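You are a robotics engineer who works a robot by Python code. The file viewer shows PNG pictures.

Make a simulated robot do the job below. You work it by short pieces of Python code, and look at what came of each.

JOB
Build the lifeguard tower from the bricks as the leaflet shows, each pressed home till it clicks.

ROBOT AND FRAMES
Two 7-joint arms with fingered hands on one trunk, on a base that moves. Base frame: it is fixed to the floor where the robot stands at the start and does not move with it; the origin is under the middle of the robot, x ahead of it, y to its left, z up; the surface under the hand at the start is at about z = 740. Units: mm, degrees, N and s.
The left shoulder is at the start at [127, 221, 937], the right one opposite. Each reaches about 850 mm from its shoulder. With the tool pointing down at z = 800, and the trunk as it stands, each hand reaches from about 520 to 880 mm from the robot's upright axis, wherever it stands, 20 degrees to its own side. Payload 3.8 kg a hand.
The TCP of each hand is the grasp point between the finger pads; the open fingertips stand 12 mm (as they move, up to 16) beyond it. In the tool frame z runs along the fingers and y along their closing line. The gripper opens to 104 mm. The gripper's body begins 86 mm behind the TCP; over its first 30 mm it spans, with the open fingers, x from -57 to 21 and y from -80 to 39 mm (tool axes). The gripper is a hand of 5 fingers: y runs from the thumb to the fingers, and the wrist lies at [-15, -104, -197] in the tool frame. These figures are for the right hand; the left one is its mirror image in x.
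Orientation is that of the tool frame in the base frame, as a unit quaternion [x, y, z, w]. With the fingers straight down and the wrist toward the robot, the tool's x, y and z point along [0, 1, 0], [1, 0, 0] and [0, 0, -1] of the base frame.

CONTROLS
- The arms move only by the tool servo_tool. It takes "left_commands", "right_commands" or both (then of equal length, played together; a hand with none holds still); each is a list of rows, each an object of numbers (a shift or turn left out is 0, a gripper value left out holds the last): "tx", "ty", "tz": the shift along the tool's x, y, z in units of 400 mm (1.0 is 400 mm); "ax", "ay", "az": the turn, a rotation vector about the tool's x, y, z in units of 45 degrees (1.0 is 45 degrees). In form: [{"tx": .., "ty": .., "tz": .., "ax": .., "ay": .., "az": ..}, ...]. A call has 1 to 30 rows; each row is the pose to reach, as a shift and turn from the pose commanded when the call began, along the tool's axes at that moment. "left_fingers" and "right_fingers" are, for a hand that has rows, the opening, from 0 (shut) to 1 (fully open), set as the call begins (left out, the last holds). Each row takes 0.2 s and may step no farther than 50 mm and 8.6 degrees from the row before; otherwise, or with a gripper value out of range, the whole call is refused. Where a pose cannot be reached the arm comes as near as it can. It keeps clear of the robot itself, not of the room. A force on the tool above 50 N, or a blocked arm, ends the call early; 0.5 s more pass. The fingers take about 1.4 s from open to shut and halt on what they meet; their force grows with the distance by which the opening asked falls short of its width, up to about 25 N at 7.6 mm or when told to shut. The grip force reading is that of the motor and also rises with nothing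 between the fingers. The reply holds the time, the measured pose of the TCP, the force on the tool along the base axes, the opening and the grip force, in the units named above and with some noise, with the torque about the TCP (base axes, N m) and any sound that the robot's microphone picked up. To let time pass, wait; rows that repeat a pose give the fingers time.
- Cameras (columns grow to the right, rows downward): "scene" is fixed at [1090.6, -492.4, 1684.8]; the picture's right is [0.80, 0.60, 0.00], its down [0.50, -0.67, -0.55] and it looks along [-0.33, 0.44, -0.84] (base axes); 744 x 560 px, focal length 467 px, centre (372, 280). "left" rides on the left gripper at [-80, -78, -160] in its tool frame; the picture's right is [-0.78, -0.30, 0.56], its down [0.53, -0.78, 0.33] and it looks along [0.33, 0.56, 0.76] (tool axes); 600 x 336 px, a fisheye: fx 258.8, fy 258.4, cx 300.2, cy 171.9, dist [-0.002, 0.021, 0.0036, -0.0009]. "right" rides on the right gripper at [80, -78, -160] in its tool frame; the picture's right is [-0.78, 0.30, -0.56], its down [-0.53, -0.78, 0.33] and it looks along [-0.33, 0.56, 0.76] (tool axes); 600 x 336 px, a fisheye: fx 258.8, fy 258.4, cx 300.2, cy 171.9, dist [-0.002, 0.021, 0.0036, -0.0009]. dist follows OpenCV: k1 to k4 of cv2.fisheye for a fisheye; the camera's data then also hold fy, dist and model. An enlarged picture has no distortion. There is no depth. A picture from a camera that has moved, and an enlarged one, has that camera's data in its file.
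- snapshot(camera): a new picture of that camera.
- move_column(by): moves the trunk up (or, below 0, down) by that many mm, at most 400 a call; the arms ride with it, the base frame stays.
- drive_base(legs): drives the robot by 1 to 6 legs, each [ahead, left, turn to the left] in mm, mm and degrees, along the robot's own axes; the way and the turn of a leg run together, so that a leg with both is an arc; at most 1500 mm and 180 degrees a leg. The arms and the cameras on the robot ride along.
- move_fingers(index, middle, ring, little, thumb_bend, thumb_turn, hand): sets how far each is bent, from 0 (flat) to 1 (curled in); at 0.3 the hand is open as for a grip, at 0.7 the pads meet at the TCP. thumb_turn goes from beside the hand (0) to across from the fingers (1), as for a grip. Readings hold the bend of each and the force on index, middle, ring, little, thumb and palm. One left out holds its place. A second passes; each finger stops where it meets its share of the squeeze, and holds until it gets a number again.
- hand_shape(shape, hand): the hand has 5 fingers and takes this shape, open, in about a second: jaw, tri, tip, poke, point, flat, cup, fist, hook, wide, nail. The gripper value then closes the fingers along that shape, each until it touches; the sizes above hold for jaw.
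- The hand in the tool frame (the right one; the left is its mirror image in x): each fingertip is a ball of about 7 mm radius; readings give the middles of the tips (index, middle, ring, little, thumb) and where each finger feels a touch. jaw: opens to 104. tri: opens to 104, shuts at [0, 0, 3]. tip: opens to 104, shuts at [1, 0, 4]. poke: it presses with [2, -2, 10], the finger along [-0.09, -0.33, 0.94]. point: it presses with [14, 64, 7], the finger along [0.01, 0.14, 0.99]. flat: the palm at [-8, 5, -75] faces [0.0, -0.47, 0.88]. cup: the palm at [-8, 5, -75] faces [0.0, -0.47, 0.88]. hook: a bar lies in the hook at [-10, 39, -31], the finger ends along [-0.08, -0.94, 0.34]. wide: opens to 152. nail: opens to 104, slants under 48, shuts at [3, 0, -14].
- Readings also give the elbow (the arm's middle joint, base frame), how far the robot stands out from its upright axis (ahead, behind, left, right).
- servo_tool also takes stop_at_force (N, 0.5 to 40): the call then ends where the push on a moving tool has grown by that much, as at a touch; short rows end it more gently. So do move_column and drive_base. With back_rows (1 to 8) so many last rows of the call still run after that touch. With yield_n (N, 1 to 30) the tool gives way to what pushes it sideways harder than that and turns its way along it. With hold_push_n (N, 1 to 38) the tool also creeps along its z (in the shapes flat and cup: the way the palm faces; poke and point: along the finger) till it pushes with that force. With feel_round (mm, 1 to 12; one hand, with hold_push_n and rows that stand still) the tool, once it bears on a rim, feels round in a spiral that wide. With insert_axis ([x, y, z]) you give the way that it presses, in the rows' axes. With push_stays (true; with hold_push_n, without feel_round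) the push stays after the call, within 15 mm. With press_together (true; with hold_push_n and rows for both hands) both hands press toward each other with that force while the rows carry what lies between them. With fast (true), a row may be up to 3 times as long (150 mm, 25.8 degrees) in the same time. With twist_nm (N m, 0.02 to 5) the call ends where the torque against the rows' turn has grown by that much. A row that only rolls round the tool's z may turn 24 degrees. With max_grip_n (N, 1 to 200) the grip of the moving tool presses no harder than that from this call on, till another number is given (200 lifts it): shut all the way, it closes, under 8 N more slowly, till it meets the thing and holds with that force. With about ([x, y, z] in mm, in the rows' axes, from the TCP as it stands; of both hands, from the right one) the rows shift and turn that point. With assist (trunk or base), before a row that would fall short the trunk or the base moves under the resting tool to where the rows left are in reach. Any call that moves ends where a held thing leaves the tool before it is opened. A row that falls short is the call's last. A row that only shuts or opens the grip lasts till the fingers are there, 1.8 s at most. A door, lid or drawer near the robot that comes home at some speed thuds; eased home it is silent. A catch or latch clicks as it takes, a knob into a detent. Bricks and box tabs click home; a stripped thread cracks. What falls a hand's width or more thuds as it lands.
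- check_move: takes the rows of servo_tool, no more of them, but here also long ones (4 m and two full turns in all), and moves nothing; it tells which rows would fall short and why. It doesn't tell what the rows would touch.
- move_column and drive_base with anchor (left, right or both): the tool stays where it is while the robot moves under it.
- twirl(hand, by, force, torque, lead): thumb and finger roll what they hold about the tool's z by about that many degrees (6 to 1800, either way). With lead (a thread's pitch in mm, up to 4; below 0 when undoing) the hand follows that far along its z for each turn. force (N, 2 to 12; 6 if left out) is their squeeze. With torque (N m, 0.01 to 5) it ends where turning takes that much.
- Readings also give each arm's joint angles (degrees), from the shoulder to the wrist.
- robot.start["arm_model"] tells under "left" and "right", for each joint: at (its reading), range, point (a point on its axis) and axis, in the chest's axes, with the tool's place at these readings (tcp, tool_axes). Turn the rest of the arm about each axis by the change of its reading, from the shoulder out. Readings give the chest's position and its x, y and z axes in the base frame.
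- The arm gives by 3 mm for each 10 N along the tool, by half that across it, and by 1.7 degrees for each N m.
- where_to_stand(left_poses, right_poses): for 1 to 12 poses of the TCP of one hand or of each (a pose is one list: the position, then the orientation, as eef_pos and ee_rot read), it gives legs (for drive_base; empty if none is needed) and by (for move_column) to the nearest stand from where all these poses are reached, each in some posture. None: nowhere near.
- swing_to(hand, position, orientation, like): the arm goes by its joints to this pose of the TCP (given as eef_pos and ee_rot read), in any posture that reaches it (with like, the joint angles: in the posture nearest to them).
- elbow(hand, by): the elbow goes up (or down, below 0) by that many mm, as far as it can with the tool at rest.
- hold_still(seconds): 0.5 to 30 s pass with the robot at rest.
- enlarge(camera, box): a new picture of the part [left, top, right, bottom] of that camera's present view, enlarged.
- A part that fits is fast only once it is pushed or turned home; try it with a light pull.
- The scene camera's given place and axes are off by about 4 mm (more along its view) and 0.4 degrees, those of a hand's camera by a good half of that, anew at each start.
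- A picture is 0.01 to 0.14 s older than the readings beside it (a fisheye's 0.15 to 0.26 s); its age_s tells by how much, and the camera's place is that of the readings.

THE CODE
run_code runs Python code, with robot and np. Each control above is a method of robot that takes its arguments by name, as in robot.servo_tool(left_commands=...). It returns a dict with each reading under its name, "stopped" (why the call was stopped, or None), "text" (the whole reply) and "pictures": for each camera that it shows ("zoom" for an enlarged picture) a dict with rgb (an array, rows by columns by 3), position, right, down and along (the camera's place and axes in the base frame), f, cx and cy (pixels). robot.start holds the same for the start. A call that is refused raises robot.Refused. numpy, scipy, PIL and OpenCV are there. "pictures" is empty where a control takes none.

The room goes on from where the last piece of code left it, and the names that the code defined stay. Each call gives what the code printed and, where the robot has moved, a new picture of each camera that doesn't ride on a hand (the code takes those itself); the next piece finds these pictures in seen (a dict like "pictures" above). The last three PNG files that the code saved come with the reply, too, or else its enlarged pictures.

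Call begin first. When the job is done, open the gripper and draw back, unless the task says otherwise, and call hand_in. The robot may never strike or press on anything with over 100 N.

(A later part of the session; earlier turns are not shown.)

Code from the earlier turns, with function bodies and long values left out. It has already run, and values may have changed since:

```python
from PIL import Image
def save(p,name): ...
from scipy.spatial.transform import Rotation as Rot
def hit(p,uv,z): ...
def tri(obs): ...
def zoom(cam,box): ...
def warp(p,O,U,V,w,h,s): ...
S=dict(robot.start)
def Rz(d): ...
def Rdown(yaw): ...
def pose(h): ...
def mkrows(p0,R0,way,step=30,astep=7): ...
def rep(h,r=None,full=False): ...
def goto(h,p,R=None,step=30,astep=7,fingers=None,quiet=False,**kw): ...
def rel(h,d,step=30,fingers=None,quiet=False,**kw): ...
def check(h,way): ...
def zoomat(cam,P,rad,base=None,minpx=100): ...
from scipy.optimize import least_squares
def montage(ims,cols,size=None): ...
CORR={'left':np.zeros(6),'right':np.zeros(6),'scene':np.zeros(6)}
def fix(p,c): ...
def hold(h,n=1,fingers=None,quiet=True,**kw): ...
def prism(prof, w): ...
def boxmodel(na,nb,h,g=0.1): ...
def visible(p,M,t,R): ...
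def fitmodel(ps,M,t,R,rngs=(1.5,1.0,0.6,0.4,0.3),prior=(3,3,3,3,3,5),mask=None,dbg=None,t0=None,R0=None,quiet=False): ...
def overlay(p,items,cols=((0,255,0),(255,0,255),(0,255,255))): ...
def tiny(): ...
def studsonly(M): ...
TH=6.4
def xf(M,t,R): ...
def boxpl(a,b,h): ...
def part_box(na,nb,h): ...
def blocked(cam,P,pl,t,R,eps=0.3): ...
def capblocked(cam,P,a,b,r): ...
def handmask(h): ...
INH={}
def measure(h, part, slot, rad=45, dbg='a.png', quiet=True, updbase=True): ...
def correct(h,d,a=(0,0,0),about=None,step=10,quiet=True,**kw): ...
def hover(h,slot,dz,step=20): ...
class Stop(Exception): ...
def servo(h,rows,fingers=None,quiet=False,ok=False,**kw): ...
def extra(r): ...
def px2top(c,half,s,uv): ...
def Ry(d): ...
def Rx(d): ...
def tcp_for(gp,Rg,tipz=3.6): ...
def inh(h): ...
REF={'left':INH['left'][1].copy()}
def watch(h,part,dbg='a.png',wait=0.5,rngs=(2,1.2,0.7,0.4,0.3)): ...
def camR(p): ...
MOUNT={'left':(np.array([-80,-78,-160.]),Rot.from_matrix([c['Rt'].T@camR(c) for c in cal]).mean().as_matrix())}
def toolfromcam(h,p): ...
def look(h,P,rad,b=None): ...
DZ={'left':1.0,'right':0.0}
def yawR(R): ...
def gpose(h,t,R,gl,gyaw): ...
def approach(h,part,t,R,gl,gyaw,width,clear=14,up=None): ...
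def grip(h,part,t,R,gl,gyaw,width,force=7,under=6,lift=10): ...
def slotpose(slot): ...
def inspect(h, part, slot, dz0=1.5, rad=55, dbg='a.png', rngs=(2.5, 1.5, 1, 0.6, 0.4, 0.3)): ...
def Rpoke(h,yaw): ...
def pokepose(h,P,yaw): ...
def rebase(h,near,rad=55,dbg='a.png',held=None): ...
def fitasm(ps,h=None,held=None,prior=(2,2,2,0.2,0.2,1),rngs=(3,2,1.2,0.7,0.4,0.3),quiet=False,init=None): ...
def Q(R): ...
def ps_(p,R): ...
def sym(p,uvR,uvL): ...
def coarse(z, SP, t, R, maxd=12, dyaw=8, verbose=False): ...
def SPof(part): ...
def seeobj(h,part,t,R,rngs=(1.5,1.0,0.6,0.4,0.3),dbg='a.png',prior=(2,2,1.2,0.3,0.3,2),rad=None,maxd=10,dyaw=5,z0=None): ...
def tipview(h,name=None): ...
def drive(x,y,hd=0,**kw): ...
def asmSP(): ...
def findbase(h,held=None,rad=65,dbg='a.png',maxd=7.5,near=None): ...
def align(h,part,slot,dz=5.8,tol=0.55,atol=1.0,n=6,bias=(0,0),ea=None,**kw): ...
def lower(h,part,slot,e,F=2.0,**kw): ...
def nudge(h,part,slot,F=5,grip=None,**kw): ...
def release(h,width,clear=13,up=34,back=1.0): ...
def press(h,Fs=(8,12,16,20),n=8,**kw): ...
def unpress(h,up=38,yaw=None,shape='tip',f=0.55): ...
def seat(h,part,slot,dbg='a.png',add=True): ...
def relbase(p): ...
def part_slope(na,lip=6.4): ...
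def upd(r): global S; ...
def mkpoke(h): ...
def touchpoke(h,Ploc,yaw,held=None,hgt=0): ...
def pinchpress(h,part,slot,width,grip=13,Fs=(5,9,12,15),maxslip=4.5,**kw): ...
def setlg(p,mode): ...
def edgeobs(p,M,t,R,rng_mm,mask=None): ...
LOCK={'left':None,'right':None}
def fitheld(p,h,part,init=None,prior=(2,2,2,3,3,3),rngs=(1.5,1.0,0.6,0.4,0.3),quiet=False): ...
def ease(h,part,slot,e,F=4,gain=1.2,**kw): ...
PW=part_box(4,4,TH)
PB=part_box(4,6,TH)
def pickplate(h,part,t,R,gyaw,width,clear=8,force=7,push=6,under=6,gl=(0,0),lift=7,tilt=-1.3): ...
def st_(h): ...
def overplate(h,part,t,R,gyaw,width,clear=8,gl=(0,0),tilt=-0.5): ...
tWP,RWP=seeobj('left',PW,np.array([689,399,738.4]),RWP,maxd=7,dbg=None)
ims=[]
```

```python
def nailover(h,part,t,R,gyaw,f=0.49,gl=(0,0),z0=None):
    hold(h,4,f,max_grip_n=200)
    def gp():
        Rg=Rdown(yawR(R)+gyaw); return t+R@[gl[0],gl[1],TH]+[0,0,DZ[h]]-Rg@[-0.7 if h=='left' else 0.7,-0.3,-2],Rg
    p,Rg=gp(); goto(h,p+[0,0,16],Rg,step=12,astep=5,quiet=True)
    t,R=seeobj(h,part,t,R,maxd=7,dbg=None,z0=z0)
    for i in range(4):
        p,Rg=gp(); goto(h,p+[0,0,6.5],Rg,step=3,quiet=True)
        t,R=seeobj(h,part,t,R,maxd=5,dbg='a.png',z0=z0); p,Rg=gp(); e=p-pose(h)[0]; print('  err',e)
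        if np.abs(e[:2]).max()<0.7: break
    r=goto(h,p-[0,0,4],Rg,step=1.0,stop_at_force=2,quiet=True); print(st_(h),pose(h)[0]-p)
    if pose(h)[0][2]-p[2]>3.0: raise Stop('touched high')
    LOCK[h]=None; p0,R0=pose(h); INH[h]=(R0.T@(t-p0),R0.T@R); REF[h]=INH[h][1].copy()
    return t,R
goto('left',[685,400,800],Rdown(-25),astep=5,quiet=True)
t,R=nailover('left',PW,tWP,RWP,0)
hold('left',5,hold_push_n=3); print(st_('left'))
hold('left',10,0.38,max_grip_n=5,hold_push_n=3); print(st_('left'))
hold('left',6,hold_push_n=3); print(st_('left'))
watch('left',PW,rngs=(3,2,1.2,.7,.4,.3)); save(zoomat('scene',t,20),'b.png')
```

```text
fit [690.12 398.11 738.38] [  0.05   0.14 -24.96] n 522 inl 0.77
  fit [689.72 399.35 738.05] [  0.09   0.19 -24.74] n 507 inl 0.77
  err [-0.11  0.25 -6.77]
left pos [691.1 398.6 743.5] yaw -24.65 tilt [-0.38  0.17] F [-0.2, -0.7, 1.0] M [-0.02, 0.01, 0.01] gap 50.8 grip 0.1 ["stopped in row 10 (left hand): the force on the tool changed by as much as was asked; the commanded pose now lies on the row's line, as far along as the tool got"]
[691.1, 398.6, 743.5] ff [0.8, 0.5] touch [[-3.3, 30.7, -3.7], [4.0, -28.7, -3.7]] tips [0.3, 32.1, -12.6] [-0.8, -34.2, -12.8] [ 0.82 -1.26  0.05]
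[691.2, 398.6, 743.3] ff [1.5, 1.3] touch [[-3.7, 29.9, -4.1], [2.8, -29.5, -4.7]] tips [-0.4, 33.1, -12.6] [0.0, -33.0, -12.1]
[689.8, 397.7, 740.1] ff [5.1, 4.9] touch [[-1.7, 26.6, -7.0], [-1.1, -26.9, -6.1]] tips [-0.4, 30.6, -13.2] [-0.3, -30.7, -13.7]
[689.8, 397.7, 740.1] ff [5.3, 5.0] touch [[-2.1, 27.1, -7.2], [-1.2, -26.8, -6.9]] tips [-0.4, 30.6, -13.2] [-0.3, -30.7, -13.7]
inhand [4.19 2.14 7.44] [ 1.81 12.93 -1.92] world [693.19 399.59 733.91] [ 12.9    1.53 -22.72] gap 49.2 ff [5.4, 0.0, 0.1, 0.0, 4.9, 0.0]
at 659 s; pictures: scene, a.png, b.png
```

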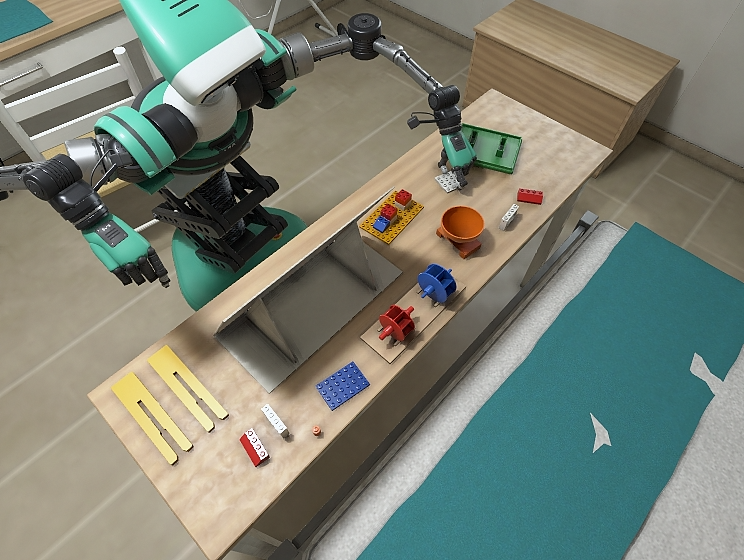

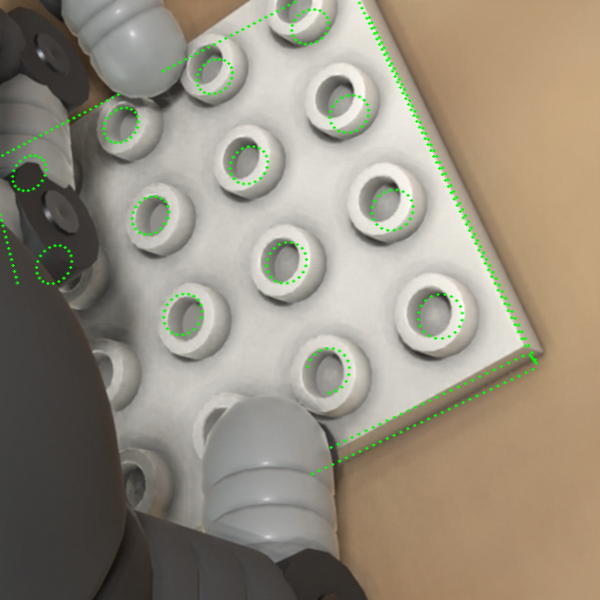

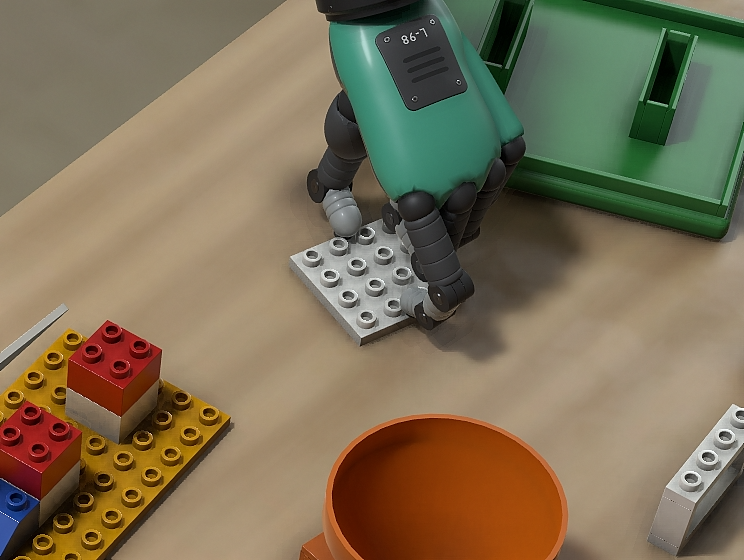

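```python
def setinh(h,part,t,R,**kw):
    t,R=seeobj(h,part,t,R,maxd=5,dbg=None,**kw); INH[h]=(LAST['Rt'].T@(t-LAST['tcp']),LAST['Rt'].T@R); REF[h]=INH[h][1].copy(); return t,R
t,R=setinh('left',PW,t,R)
try:
    rel('left',[0,0,5],step=2.5,quiet=True); print(st_('left'))
    rel('left',[0,0,7],step=4,quiet=True); print(st_('left'))
    for i in range(4):
        watch('left',PW,wait=4); print(st_('left'))
except Stop as ex: print(ex)
```

```text
fit [689.68 396.48 738.22] [  0.25   0.15 -23.6 ] n 448 inl 0.79
[689.7, 398.1, 744.8] ff [4.4, 4.2] touch [[-0.6, 26.8, -7.3], [-1.2, -27.3, -6.2]] tips [-1.0, 30.1, -13.1] [-0.3, -30.7, -13.7]
[688.7, 398.6, 751.0] ff [4.6, 4.2] touch [[-1.0, 26.6, -7.0], [-1.1, -27.8, -6.2]] tips [-1.0, 30.1, -13.1] [-0.3, -30.7, -13.7]
inhand [-0.05  0.38  3.56] [-0.34  0.53 -0.05] world [689.71 398.22 747.53] [  0.68  -0.2  -23.54] gap 49.3 ff [4.6, 0.0, 0.0, 0.0, 4.3, 0.0]
[np.float64(689.3932715401498), np.float64(398.43693633733227), np.float64(751.0896818812404)] ff [4.6, 4.3] touch [[-1.0, 26.9, -7.6], [-1.3, -27.5, -5.5]] tips [-1.0, 30.1, -13.1] [-0.3, -30.7, -13.7]
inhand [-0.19  0.81  3.83] [0.88 0.36 0.62] world [690.03 397.9  747.26] [  0.53   1.02 -24.21] gap 49.3 ff [4.8, 0.0, 0.1, 0.0, 4.1, 0.0]
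[np.float64(689.389991443306), np.float64(398.4339064654143), np.float64(751.0868183656916)] ff [4.8, 4.1] touch [[-1.0, 28.4, -5.7], [-1.6, -26.1, -7.4]] tips [-0.7, 31.1, -14.0] [-0.3, -30.7, -13.7]
inhand [-0.67  0.48  4.03] [ 0.18  0.18 -1.09] world [689.53 397.61 747.06] [  0.34   0.33 -22.5 ] gap 49.6 ff [4.5, 0.0, 0.0, 0.0, 3.8, 0.0]
[np.float64(689.3932715401498), np.float64(398.43693633733227), np.float64(751.0896818812404)] ff [4.5, 3.8] touch [[-1.2, 26.3, -7.8], [-1.9, -27.3, -5.5]] tips [-1.0, 30.0, -12.6] [-1.9, -31.4, -12.7]
inhand [-0.34  0.43  3.86] [ 0.25  0.73 -0.43] world [689.63 397.93 747.23] [  0.89   0.38 -23.15] gap 49.6 ff [4.9, 0.1, 0.0, 0.1, 4.8, 0.1]
[np.float64(689.3932715401498), np.float64(398.43693633733227), np.float64(751.0896818812404)] ff [4.9, 4.8] touch [[-0.8, 26.9, -5.5], [-2.9, -27.1, -6.5]] tips [-1.0, 30.0, -12.6] [-1.4, -30.9, -14.2]
at 677 s; pictures: scene, a.png
```

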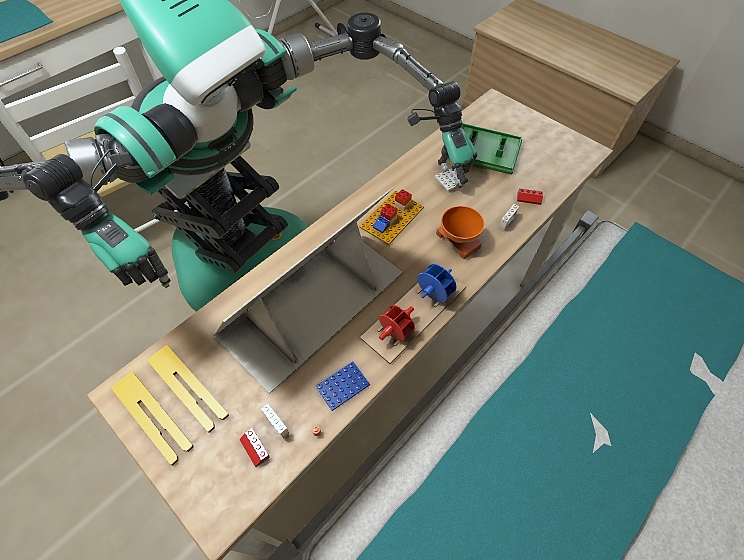

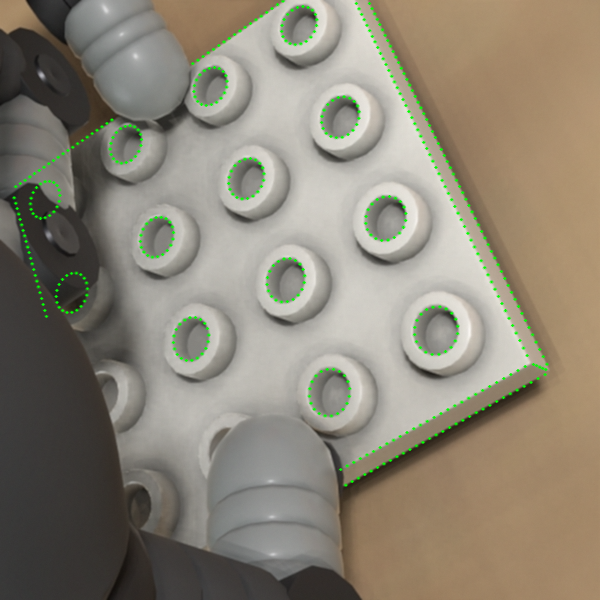

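```python
try:
    for i in range(3):
        rel('left',[-25,0,0],step=12,quiet=True); rel('left',[25,0,0],step=12,quiet=True)
        watch('left',PW,wait=8,dbg=None); print('   ',[x for x in S['left_touch'] if x])
    hold('left',3,max_grip_n=3)
    for i in range(4):
        watch('left',PW,wait=6,dbg=None); print('   ',[x for x in S['left_touch'] if x])
except Stop as ex: print(ex)
tiny()
```

```text
inhand [-0.07  0.39  4.18] [0.07 1.24 0.01] world [689.3  399.84 746.18] [  1.4    0.15 -23.54] gap 49.6 ff [4.6, 0.1, 0.0, 0.0, 3.8, 0.1]
    [[-1.6, 27.3, -6.2], [-2.8, -27.4, -6.4]]
inhand [0.04 0.93 3.54] [0.29 1.47 0.6 ] world [691.29 398.03 746.76] [  1.59   0.29 -24.18] gap 49.3 ff [4.9, 0.1, 0.1, 0.1, 4.2, 0.0]
    [[-1.5, 27.4, -7.5], [-1.3, -26.3, -6.0]]
inhand [-0.54  0.99  3.43] [ 0.26  0.72 -0.89] world [691.02 397.36 748.8 ] [  0.81   0.36 -22.66] gap 45.0 ff [8.3, 0.1, 0.0, 0.0, 6.6, 0.1]
    [[-0.8, 26.6, -7.1], [-2.9, -26.6, -7.1]]
inhand [-0.6   1.42  3.23] [ 0.59  0.74 -1.05] world [691.38 397.13 749.  ] [  0.84   0.69 -22.5 ] gap 45.8 ff [7.5, 0.1, 0.1, 0.1, 4.8, 0.0]
    [[-0.1, 27.9, -6.9], [-3.7, -25.4, -7.2]]
inhand [-0.58  1.43  3.24] [ 0.6   0.78 -1.07] world [691.4  397.14 748.98] [  0.88   0.7  -22.49] gap 45.8 ff [7.6, 0.1, 0.0, 0.0, 4.8, 0.0]
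    [[-0.1, 28.3, -6.7], [-3.6, -25.9, -7.0]]
inhand [-0.57  1.46  3.3 ] [ 0.57  0.72 -1.05] world [691.42 397.13 748.93] [  0.82   0.67 -22.5 ] gap 45.8 ff [7.4, 0.0, 0.0, 0.1, 4.8, 0.1]
    [[-0.9, 28.0, -7.4], [-3.1, -25.7, -6.9]]
inhand [-0.58  1.43  3.24] [ 0.6   0.73 -1.06] world [691.4  397.14 748.98] [  0.83   0.7  -22.49] gap 45.8 ff [7.5, 0.0, 0.0, 0.0, 4.8, 0.0]
    [[-1.1, 27.8, -6.6], [-2.7, -26.4, -7.5]]
at 732 s; pictures: scene, t.png
```

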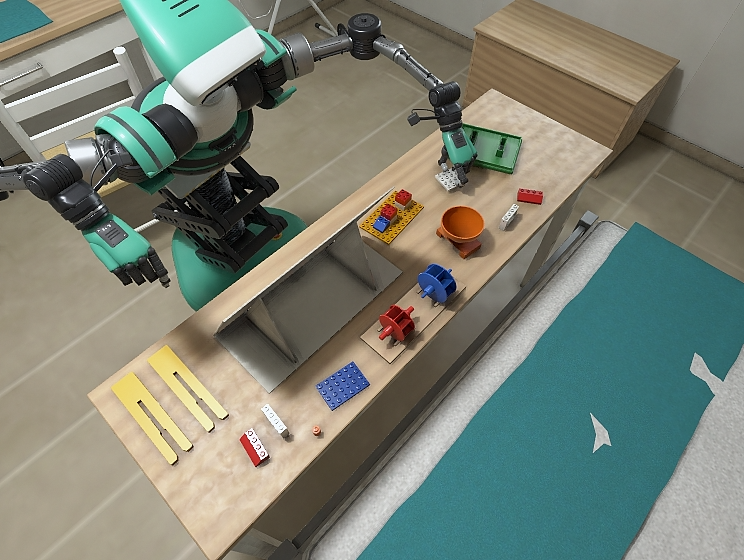

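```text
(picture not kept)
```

```python
rel('left',[0,0,-6],step=3,quiet=True); rel('left',[0,0,-7],step=1,stop_at_force=2,quiet=True)
hold('left',4,0.52,max_grip_n=200); rel('left',[0,0,40],step=6,quiet=True)
upd(robot.hand_shape(shape='tip',hand='left')); hold('left',2,0.5)
tWP,RWP=seeobj('left',PW,np.array([691,397.5,738.4]),Rz(-23),maxd=7,dbg=None)
goto('left',[560,450,900],Rdown(0),quiet=True); goto('left',relbase([460,440,950]),Rdown(10),quiet=True)
zs=zoom('scene',[200,170,420,410]); save(zs,'a.png')
# right camera on the leaflet's right edge
upd(robot.hold_still(seconds=0.5)); zr=fix(zoom('right',[60,0,396,336]),CORR['right']); save(zr,'b.png')
```

```text
left pos [690.6 397.5 740.5] yaw -24.65 tilt [-0.38  0.17] F [-0.6, 0.7, 0.9] M [-0.02, -0.04, -0.02] gap 45.7 grip 3.0 ["stopped in row 7 (left hand): the force on the tool changed by as much as was asked; the commanded pose now lies on the row's line, as far along as the tool got"]
  fit [691.1  397.6  737.76] [  0.01   0.11 -22.8 ] n 600 inl 0.75
at 745 s; pictures: scene, a.png, b.png
```

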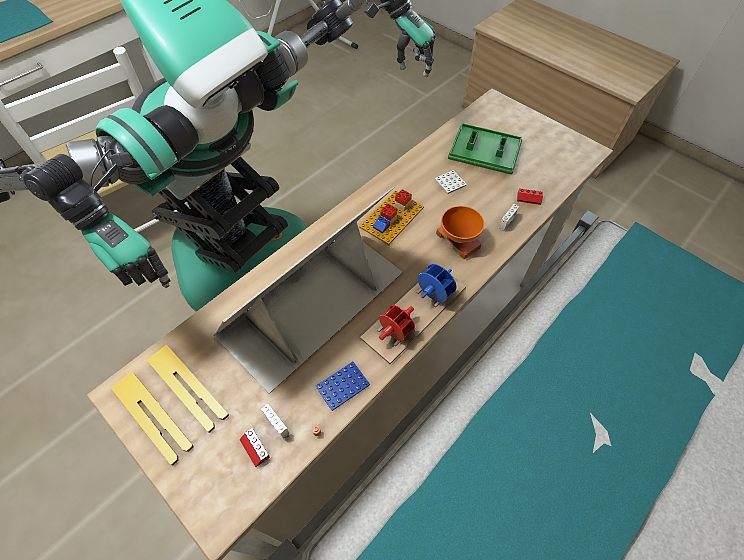

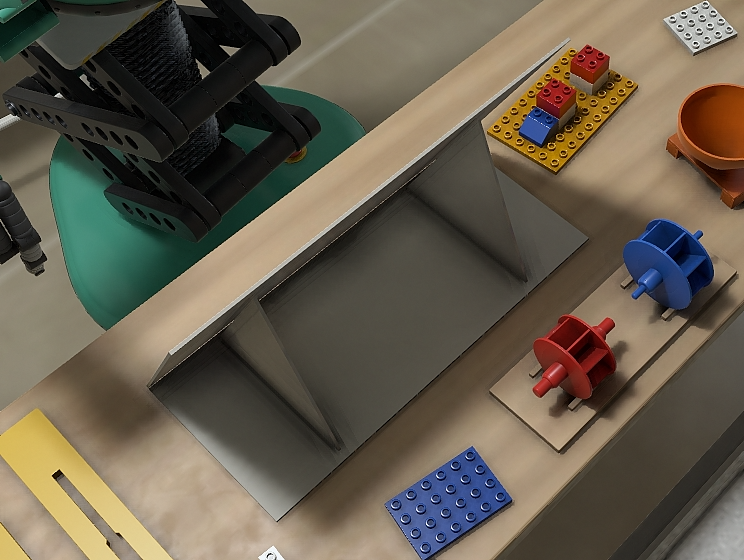

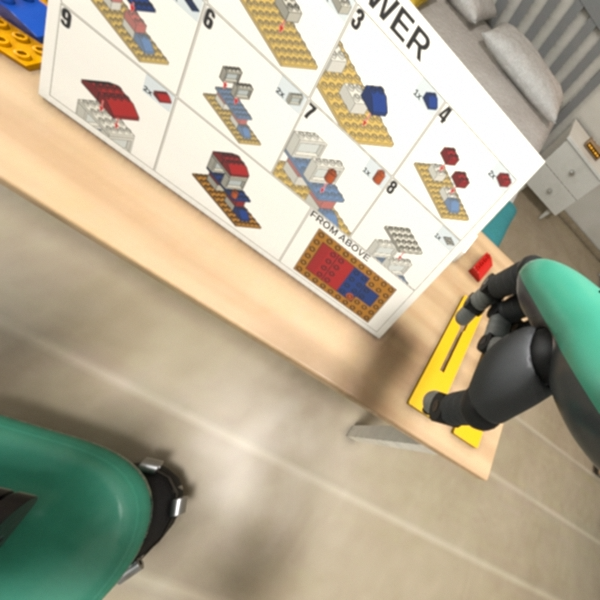

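```python
print('TR',tri([(zs,[168,350]),(zr,[545,162])]),'BR',tri([(zs,[147,386]),(zr,[379,337])]),hit(zr,[379,337],739),hit(zr,[39,93],739))
print('sheet',hit(zs,[[277,521],[588,238],[340,449],[527,281]],740),'board',hit(zs,[[489,391],[559,451],[738,271]],745))
print('leg',hit(zr,[[352,433],[360,425]],0))
AM=robot.start['arm_model']
def fk(h,q,cp,cR):
    m=AM[h]; R=np.eye(3); t=np.zeros(3); pts=[]
    for i in range(7):
        pt=np.array(m['point'][i]); ax=np.array(m['axis'][i]); pts.append(R@pt+t)
        Ri=Rot.from_rotvec(ax/np.linalg.norm(ax)*np.radians(q[i]-m['at'][i])).as_matrix()
        t=t+R@(pt-Ri@pt); R=R@Ri
    p=R@np.array(m['tcp'])+t; Rt=R@np.array(m['tool_axes']).T
    return cp+cR@p,cR@Rt,np.array(pts)@cR.T+cp
def chest(): return np.array(S['chest position']),np.array(S['chest axes']).T
for h in ('left','right'):
    p,R,pts=fk(h,S[h+'_joint angles'],*chest()); print(h,p,pose(h)[0],pts[3],S[h+'_elbow'],pts[5],S[h+'_joint angles'])
print(chest())
```

```text
TR (array([ 672.35, -345.26, 1004.45]), [np.float64(2.5259973870987604), np.float64(2.525997387098675)]) BR (array([ 525.62, -328.7 ,  744.36]), [np.float64(3.043011475858359), np.float64(3.043011475858262)]) [ 528.78 -326.74  739.  ] [572.54  98.02 739.  ]
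sheet [[ 715.68 -352.53  740.  ]
 [ 761.59   66.68  740.  ]
 [ 714.06 -267.09  740.  ]
 [ 742.4   -14.59  740.  ]] board [[ 789.52 -138.24  745.  ]
 [ 878.84 -147.66  745.  ]
 [ 909.31  122.86  745.  ]]
leg [[ 458.92 -538.55    0.  ]
 [ 493.37 -552.38    0.  ]]
left [483.47 497.32 951.83] [482.2 498.4 950.1] [136.99 571.56 938.53] [137.7, 575.8, 936.2] [ 377.96  494.11 1149.08] [140.6, 97.4, -74.2, 115.9, 87.9, -96.0, 26.1]
right [ 460.77 -344.28  952.4 ] [ 459.9 -344.4  950.6] [  63.13 -431.98 1018.47] [60.9, -430.9, 1019.6] [ 356.37 -359.77 1149.65] [83.4, 116.1, -26.6, 121.3, 109.9, -75.6, 17.8]
(array([113. ,  57.2, 951.8]), array([[ 0.91, -0.  ,  0.42],
       [ 0.  ,  1.  ,  0.  ],
       [-0.42,  0.  ,  0.91]]))
at 745 s; pictures: none, as the robot has not moved
```

```python
LF=[np.array(v,float) for v in ([572,95,739],[527,-327,739],[674,-345,1004],[720,75,1003])]
uu,vv=np.meshgrid(np.linspace(0,1,43),np.linspace(0,1,31)); uu=uu.ravel()[:,None]; vv=vv.ravel()[:,None]
LP=(LF[0]*(1-uu)+LF[1]*uu)*(1-vv)+(LF[3]*(1-uu)+LF[2]*uu)*vv
def segd(a,b,P):
    d=b-a; s=np.clip((P-a)@d/(d@d+1e-9),0,1); return np.linalg.norm(a+s[:,None]*d-P,axis=1).min()
def clear(h,q=None,cp=None,cR=None):
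    if q is None: q=S[h+'_joint angles']; cp,cR=chest()
    p,R,pts=fk(h,q,cp,cR); sg=1 if h=='left' else -1
    cam=p+R@MOUNT[h][0]
    return dict(fore=round(segd(pts[3],pts[5],LP)),upper=round(segd(pts[1],pts[3],LP)),hand=round(segd(pts[5],p+R@[15*sg,-20,-90],LP)),cam=round(segd(cam,cam+1,LP)))
def ik(h,p,R,q0,cp,cR):
    rg=np.array(AM[h]['range']); 
    def f(q):
        a,b,_=fk(h,q,cp,cR); return np.r_[a-p,Rot.from_matrix(b@R.T).as_rotvec()*200,(q-q0)*0.01]
    s=least_squares(f,np.clip(q0,rg[:,0]+4,rg[:,1]-4),bounds=(rg[:,0]+3,rg[:,1]-3)); return s.x,np.linalg.norm(s.fun[:6])
def chest_at(X,Y,H=0): return np.array([X,Y,0])+Rz(H)@[91.5,0,951],Rz(H)@np.array([[0.9097,0,0.4153],[0,1,0],[-0.4153,0,0.9097]])
q0=np.array(S['right_joint angles'])
for X,Y in ((150,-50),(150,-200),(140,-300)):
    q=q0.copy()
    for yw in (-17,30,50,72,95,118,140):
        q,e=ik('right',np.array([828,-245,745.]),Rdown(yw),q,*chest_at(X,Y)); print((X,Y),yw,'err %.0f'%e,q.round(),clear('right',q,*chest_at(X,Y)))
```

```text
(150, -50) -17 err 0 [ 93.  44. -62.  99.  43. -89.  63.] {'fore': 2, 'upper': 150, 'hand': 62, 'cam': 119}
(150, -50) 30 err 0 [ 88.  49. -53.  93.  69. -70.   7.] {'fore': 37, 'upper': 176, 'hand': 88, 'cam': 76}
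(150, -50) 50 err 0 [ 88.  46. -50.  85.  82. -73. -21.] {'fore': 57, 'upper': 162, 'hand': 114, 'cam': 77}
(150, -50) 72 err 0 [ 91.  40. -49.  71.  92. -83. -48.] {'fore': 65, 'upper': 132, 'hand': 149, 'cam': 90}
(150, -50) 95 err 0 [ 97.  31. -50.  54.  96. -96. -74.] {'fore': 49, 'upper': 89, 'hand': 188, 'cam': 117}
(150, -50) 118 err 0 [ 107.   18.  -55.   28.   93. -110. -103.] {'fore': 4, 'upper': 53, 'hand': 220, 'cam': 153}
(150, -50) 140 err 13 [ 120.    7. -134.   11.  159. -112. -134.] {'fore': 1, 'upper': 65, 'hand': 217, 'cam': 175}
(150, -200) -17 err 0 [101.  22. -72.  89.  40. -94.  75.] {'fore': 24, 'upper': 173, 'hand': 62, 'cam': 119}
(150, -200) 30 err 0 [ 97.  31. -65.  90.  60. -71.  24.] {'fore': 62, 'upper': 219, 'hand': 88, 'cam': 76}
(150, -200) 50 err 0 [ 95.  30. -61.  84.  73. -69.  -4.] {'fore': 86, 'upper': 215, 'hand': 114, 'cam': 77}
(150, -200) 72 err 0 [ 96.  25. -57.  72.  86. -75. -34.] {'fore': 105, 'upper': 193, 'hand': 149, 'cam': 90}
(150, -200) 95 err 0 [ 99.  17. -56.  54.  93. -88. -62.] {'fore': 102, 'upper': 152, 'hand': 188, 'cam': 117}
(150, -200) 118 err 0 [ 109.    2.  -57.   23.   94. -102.  -95.] {'fore': 49, 'upper': 84, 'hand': 220, 'cam': 153}
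(150, -200) 140 err 20 [ 114.   -5.  -69.   11.  101. -109. -118.] {'fore': 13, 'upper': 70, 'hand': 211, 'cam': 168}
(140, -300) -17 err 0 [106.   4. -77.  70.  41. -92.  78.] {'fore': 23, 'upper': 181, 'hand': 62, 'cam': 119}
(140, -300) 30 err 0 [102.  15. -71.  77.  57. -69.  30.] {'fore': 66, 'upper': 239, 'hand': 88, 'cam': 76}
(140, -300) 50 err 0 [101.  15. -67.  71.  69. -66.   2.] {'fore': 91, 'upper': 238, 'hand': 114, 'cam': 77}
(140, -300) 72 err 0 [100.  10. -61.  59.  82. -72. -31.] {'fore': 111, 'upper': 215, 'hand': 149, 'cam': 90}
(140, -300) 95 err 0 [105.  -1. -57.  34.  90. -83. -64.] {'fore': 101, 'upper': 162, 'hand': 188, 'cam': 117}
(140, -300) 118 err 19 [113. -12. -64.  11. 100. -92. -94.] {'fore': 63, 'upper': 125, 'hand': 197, 'cam': 134}
(140, -300) 140 err 43 [ 114.  -13.  -72.   11.  106.  -99. -112.] {'fore': 51, 'upper': 122, 'hand': 187, 'cam': 147}
at 745 s; pictures: none, as the robot has not moved
```

```python
drive(150,-200); rep('right',None,True); print(clear('right'),clear('left'))
check('right',[([720,-560,900],Rdown(40)),([810,-470,850],Rdown(72)),([828,-350,830],Rdown(72)),([828,-245,790],Rdown(72)),([828,-245,750],Rdown(72)),([828,-245,750],Rdown(110))])
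goto('right',[720,-560,900],Rdown(40),quiet=True); print(clear('right'),S['right_joint angles'],S['right_elbow'])
goto('right',[810,-470,850],Rdown(72),quiet=True); print(clear('right'),S['right_joint angles'],S['right_elbow'])
goto('right',[828,-390,840],Rdown(72),quiet=True); print(clear('right'),S['right_joint angles'],S['right_elbow'])
q=np.array(S['right_joint angles'])
for yw in (50,72,95,110):
    q,e=ik('right',np.array([828,-245,750.]),Rdown(yw),q,*chest()); print(yw,'err %.0f'%e,q.round(),clear('right',q,*chest()))
tiny()
```

```text
base [149.8, -190.3, 0.4] [] None
right pos [ 592.1 -593.7  951.4] yaw 0.65 tilt [ 0.08 -0.08] F [-0.2, 0.6, -0.5] M [0.02, 0.02, 0.02] gap 56.5 grip 0.0 
  ff [0.0, 0.0, 0.0, 0.0, 0.0, 0.1] tips [[-0.2, 34.8, 4.1], [-8.7, -3.0, -46.8], [-25.0, -7.3, -55.4], [-36.4, -7.9, -62.4], [-0.4, -35.6, 2.9]] bend [0.48, 0.93, 0.95, 0.96, 0.48, 1.0] q [83.4, 116.1, -26.6, 121.3, 109.9, -75.6, 17.8] elbow [195.4, -681.6, 1019.8]
{'fore': 355, 'upper': 323, 'hand': 286, 'cam': 257} {'fore': 310, 'upper': 346, 'hand': 225, 'cam': 219}
every row is in reach
right fingertips at the last pose, as now bent (base frame): [[816.0, -212.0, 746.0], [837.0, -244.0, 797.0], [854.0, -243.0, 805.0], [864.0, -240.0, 812.0], [840.0, -278.0, 747.0]]
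{'fore': 309, 'upper': 319, 'hand': 243, 'cam': 220} [82.2, 68.8, -20.8, 95.2, 93.6, -94.3, -18.4] [394.1, -681.2, 899.4]
{'fore': 235, 'upper': 259, 'hand': 215, 'cam': 175} [96.3, 41.2, -33.4, 67.5, 88.7, -101.4, -50.0] [507.9, -594.0, 887.2]
{'fore': 177, 'upper': 228, 'hand': 184, 'cam': 109} [96.8, 33.4, -36.1, 68.3, 84.8, -97.0, -44.1] [528.3, -559.6, 877.0]
50 err 0 [ 85.  24. -44.  84.  62. -80.  -8.] {'fore': 83, 'upper': 184, 'hand': 112, 'cam': 74}
72 err 0 [ 88.  20. -41.  73.  73. -85. -35.] {'fore': 100, 'upper': 166, 'hand': 147, 'cam': 88}
95 err 0 [ 94.  14. -41.  55.  81. -94. -62.] {'fore': 95, 'upper': 132, 'hand': 186, 'cam': 115}
110 err 0 [ 101.    7.  -43.   39.   83. -102.  -81.] {'fore': 73, 'upper': 100, 'hand': 209, 'cam': 137}
at 752 s; pictures: scene, t.png
```

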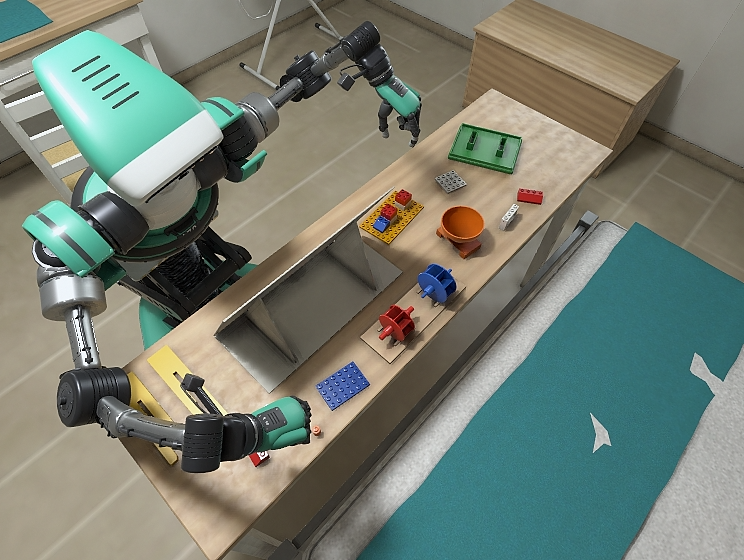

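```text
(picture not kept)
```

```python
r_=upd(robot.elbow(hand='right',by=110)); print(extra(r_),S['right_elbow'],S['right_joint angles'],clear('right'))
goto('right',[828,-310,820],Rdown(72),step=20,quiet=True); print(clear('right'),S['right_joint angles'],S['right_elbow'])
goto('right',[828,-250,800],Rdown(72),step=15,quiet=True,fingers=0.48); print(clear('right'),S['right_joint angles'],S['right_elbow'])
tBP,RBP=seeobj('right',PB,np.array([829,-243,738.7]),Rz(-17.5),maxd=7.5)
```

```text
[] [499.8, -600.0, 984.0] [127.8, 45.0, -94.0, 68.1, 124.8, -73.8, -50.4] {'fore': 187, 'upper': 284, 'hand': 184, 'cam': 109}
{'fore': 125, 'upper': 256, 'hand': 152, 'cam': 61} [127.3, 37.7, -95.7, 71.1, 122.6, -66.4, -41.9] [526.7, -568.4, 986.2]
{'fore': 87, 'upper': 228, 'hand': 138, 'cam': 64} [124.7, 31.6, -96.2, 70.8, 120.3, -61.8, -37.9] [538.1, -540.4, 982.1]
  fit [ 826.07 -242.46  737.32] [ -0.01   0.15 -16.89] n 864 inl 0.81
at 757 s; pictures: scene, a.png
```

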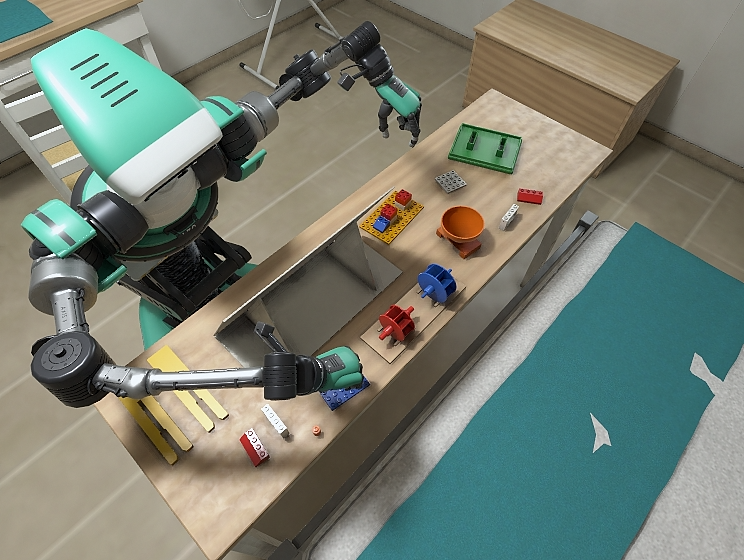

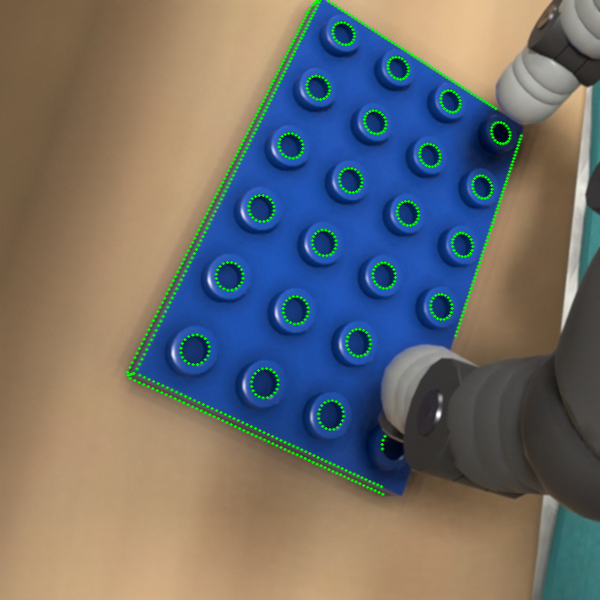

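```python
def spin(h,part,t,R,gyaw,dist,by,shift=(0,0,0)):
    hold(h,4,(dist-14.6)/104)
    p,Rg=gpose(h,t,R,[0,0,TH+7.5],gyaw); goto(h,p+[0,0,14],Rg,step=10,astep=5,quiet=True); print(clear(h))
    t,R=seeobj(h,part,t,R,maxd=6,dbg=None); p,Rg=gpose(h,t,R,[0,0,TH+7.5],gyaw)
    goto(h,p+[0,0,8],Rg,step=3,quiet=True)
    r=rel(h,[0,0,-11],step=1,stop_at_force=2,quiet=True); print(st_(h),pose(h)[0]-p)
    p0,R0=pose(h); rows=mkrows(p0,R0,[(p0+np.array(shift,float),Rz(by)@R0)],3,2.5)
    r=servo(h,rows,hold_push_n=2.5); print(st_(h),clear(h))
    rel(h,[0,0,25],step=4,quiet=True)
    return seeobj(h,part,t+np.array(shift,float),Rz(by)@R,maxd=7,dyaw=8)
tBP,RBP=spin('right',PB,tBP,RBP,90,64,36,shift=(-4,0,0))
```

```text
{'fore': 87, 'upper': 222, 'hand': 140, 'cam': 78}
  fit [ 826.15 -243.33  738.36] [ -0.12  -0.07 -16.88] n 745 inl 0.83
right pos [ 824.9 -242.9  762.3] yaw 73.21 tilt [-0.31  0.28] F [-1.4, 0.6, 1.3] M [-0.05, 0.01, -0.04] gap 49.1 grip 0.0 ["stopped in row 7 (right hand): the force on the tool changed by as much as was asked; the commanded pose now lies on the row's line, as far along as the tool got"]
[824.9, -242.9, 762.3] ff [0.1, 1.2] touch [[5.1, -37.1, 11.9]] tips [-0.4, 31.5, 4.1] [0.1, -32.3, 3.3] [-1.25  0.43  5.74]
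right pos [ 820.7 -243.6  760.3] yaw 109.11 tilt [-0.09 -0.13] F [0.3, 0.1, 1.7] M [0.04, -0.03, -0.05] gap 50.2 grip 0.0 []
[820.7, -243.6, 760.3] ff [1.0, 1.1] touch [[5.0, 30.0, 8.4], [-3.6, -32.9, 9.4]] tips [-0.4, 31.5, 4.1] [-0.5, -33.3, 2.5] {'fore': 83, 'upper': 145, 'hand': 197, 'cam': 125}
  fit [ 823.17 -250.6   739.42] [-0.04 -0.07 22.83] n 254 inl 0.30
at 768 s; pictures: scene, a.png
```

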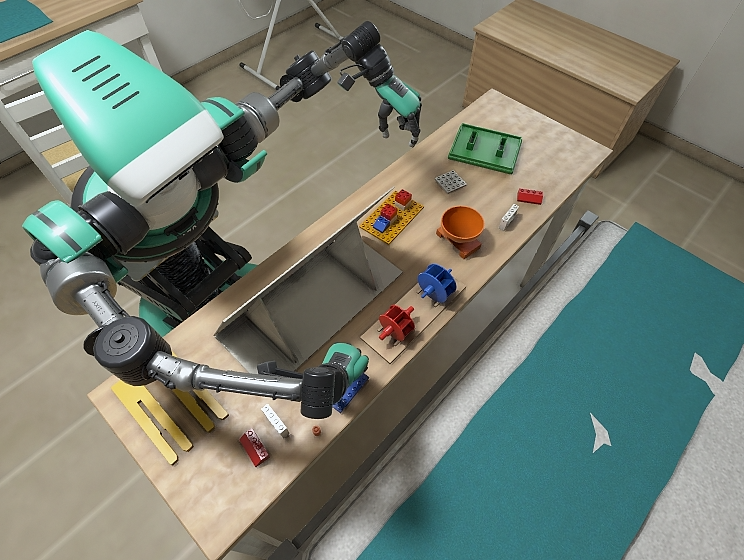

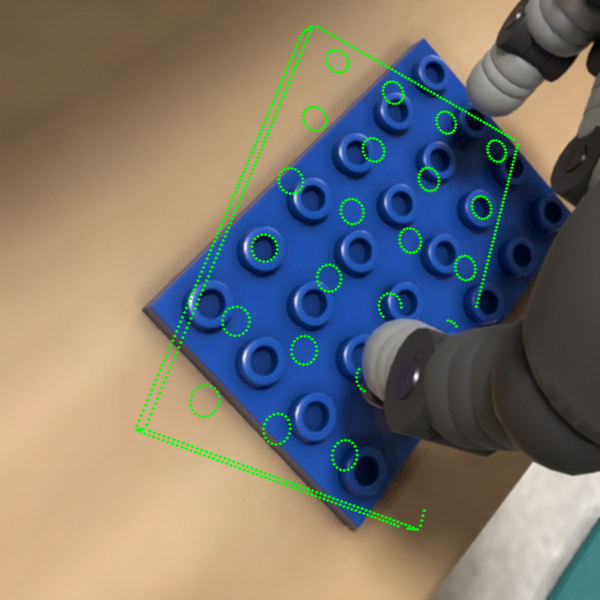

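```python
goto('right',[828,-250,795],Rdown(85),astep=5,quiet=True); print(clear('right'))
tBP,RBP=seeobj('right',PB,np.array([826,-243,738.7]),Rz(0),maxd=13,dyaw=18)
```

```text
{'fore': 93, 'upper': 204, 'hand': 159, 'cam': 79}
  fit [ 827.67 -243.74  739.43] [0.05 0.05 0.09] n 810 inl 0.82
at 770 s; pictures: scene, a.png
```

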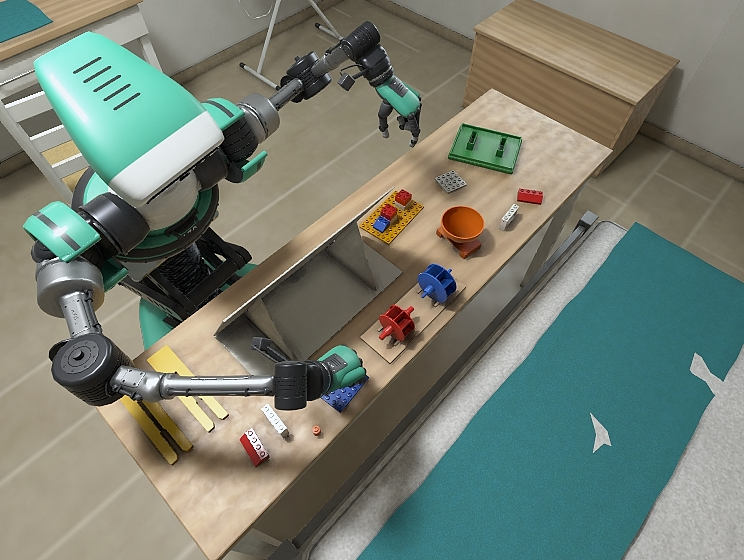

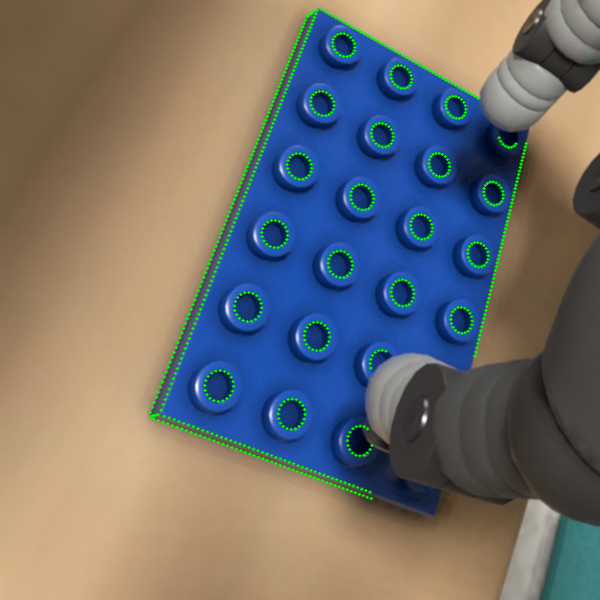

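```python
def spin(h,part,t,R,gyaw,dist,by,shift=(0,0,0),F=3.5):
    hold(h,4,(dist-14.6)/104)
    p,Rg=gpose(h,t,R,[0,0,TH+7.5],gyaw); goto(h,p+[0,0,14],Rg,step=10,astep=5,quiet=True); print(clear(h))
    for i in range(3):
        t,R=seeobj(h,part,t,R,maxd=6,dbg=None); p,Rg=gpose(h,t,R,[0,0,TH+7.5],gyaw)
        if i and np.abs(p-pose(h)[0])[:2].max()<0.8: break
        goto(h,p+[0,0,9],Rg,step=3,quiet=True)
    r=rel(h,[0,0,-12],step=1,stop_at_force=2,quiet=True); print(st_(h),pose(h)[0]-p)
    p0,R0=pose(h); rows=mkrows(p0,R0,[(p0+np.array(shift,float),Rz(by)@R0)],3,2.5)
    r=servo(h,rows,hold_push_n=F); print(st_(h),clear(h))
    rel(h,[0,0,25],step=4,quiet=True)
    goto(h,pose(h)[0]+[0,-5,5],Rdown(80),astep=5,quiet=True)
    return seeobj(h,part,t+np.array(shift,float),Rz(by*0.8)@R,maxd=12,dyaw=20)
tBP,RBP=spin('right',PB,tBP,RBP,45,41,62,shift=(-6,0,0))
```

```text
{'fore': 57, 'upper': 249, 'hand': 93, 'cam': 60}
  fit [ 826.1  -243.46  738.42] [ 0.07 -0.33  0.1 ] n 650 inl 0.84
  fit [ 827.22 -242.19  738.34] [ 0.06 -0.39  0.08] n 634 inl 0.85
right pos [ 828.7 -243.7  760.1] yaw 45.23 tilt [-0.09 -0.21] F [0.0, -0.2, 4.0] M [0.02, 0.02, 0.0] gap 24.0 grip 8.2 ["stopped in row 10 (right hand): the force on the tool changed by as much as was asked; the commanded pose now lies on the row's line, as far along as the tool got"]
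[828.7, -243.7, 760.1] ff [2.8, 3.1] touch [[0.0, 15.8, 9.9], [0.1, -15.7, 10.1]] tips [0.7, 16.8, 2.8] [0.4, -15.2, 1.6] [ 1.48 -1.51  3.56]
right pos [ 822.1 -243.2  759.1] yaw 106.80 tilt [ 0.7  -0.01] F [0.8, -0.9, 2.3] M [0.02, 0.01, -0.09] gap 25.9 grip 0.1 []
[822.1, -243.2, 759.1] ff [4.1, 1.6] touch [[-0.2, 20.3, 8.9], [-4.7, -20.1, 9.0]] tips [-0.3, 16.7, 3.2] [1.2, -18.0, 1.5] {'fore': 88, 'upper': 149, 'hand': 196, 'cam': 123}
right pos [ 822.8 -242.   765.5] yaw 106.80 tilt [ 0.47 -0.05] F [-1.1, -0.2, 0.7] M [-0.02, -0.01, -0.01] gap 29.1 grip 0.1 ['stopped in row 4 (right hand): the held thing left the tool; the commanded pose is now the measured one']
Traceback (most recent call last):
  File "code94", line 12, in spin
    rel(h,[0,0,25],step=4,quiet=True)
    ~~~^^^^^^^^^^^^^^^^^^^^^^^^^^^^^^
  File "code9", line 41, in rel
    return goto(h,p0+np.asarray(d,float),R0,step,7,fingers,quiet,**kw)
  File "code9", line 38, in goto
    return servo(h,rows,fingers,quiet,**kw)
  File "code26", line 8, in servo
    if r['stopped'] and not (ok or 'stop_at_force' in kw or 'hold_push_n' in kw): raise Stop(r['stopped'])
                                                                                  ^^^^^^^^^^^^^^^^^^^^^^^^
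Stop: stopped in row 4 (right hand): the held thing left the tool; the commanded pose is now the measured one
at 785 s; pictures: scene, 1278_zoom.png, 1282_zoom.png
```

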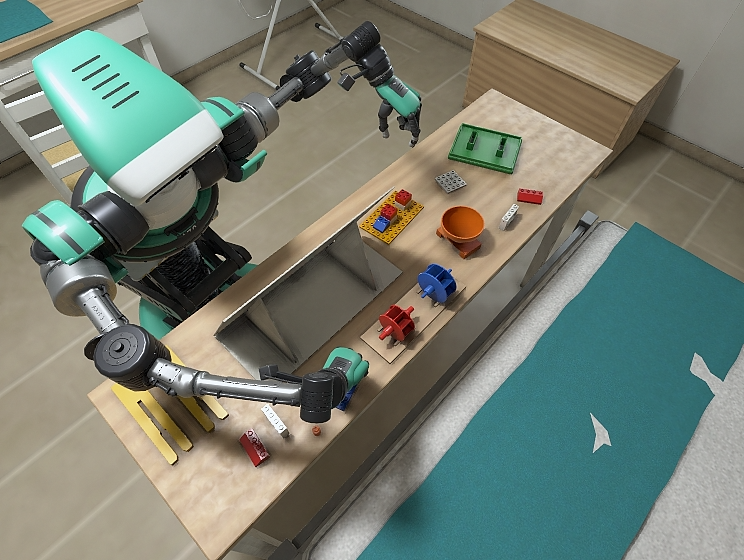

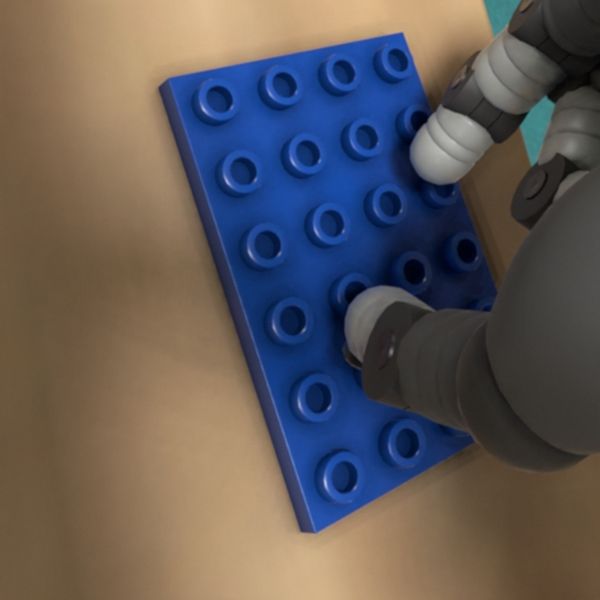

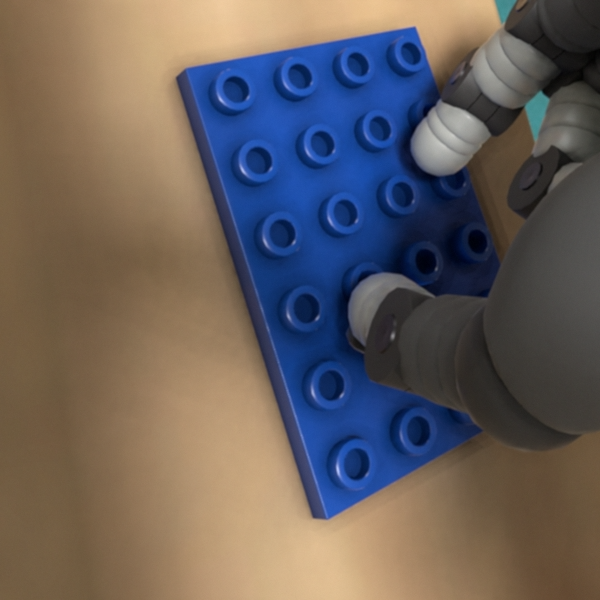

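```python
rel('right',[0,0,20],step=4,quiet=True)
goto('right',pose('right')[0]+[0,-5,5],Rdown(80),astep=5,quiet=True,fingers=0.5)
tBP,RBP=seeobj('right',PB,np.array([822,-243,738.7]),Rz(45),maxd=12,dyaw=22); print(clear('right'))
```

```text
fit [ 820.96 -244.17  739.  ] [ 0.01 -0.02 65.84] n 274 inl 0.48
{'fore': 92, 'upper': 214, 'hand': 146, 'cam': 72}
at 788 s; pictures: scene, a.png
```

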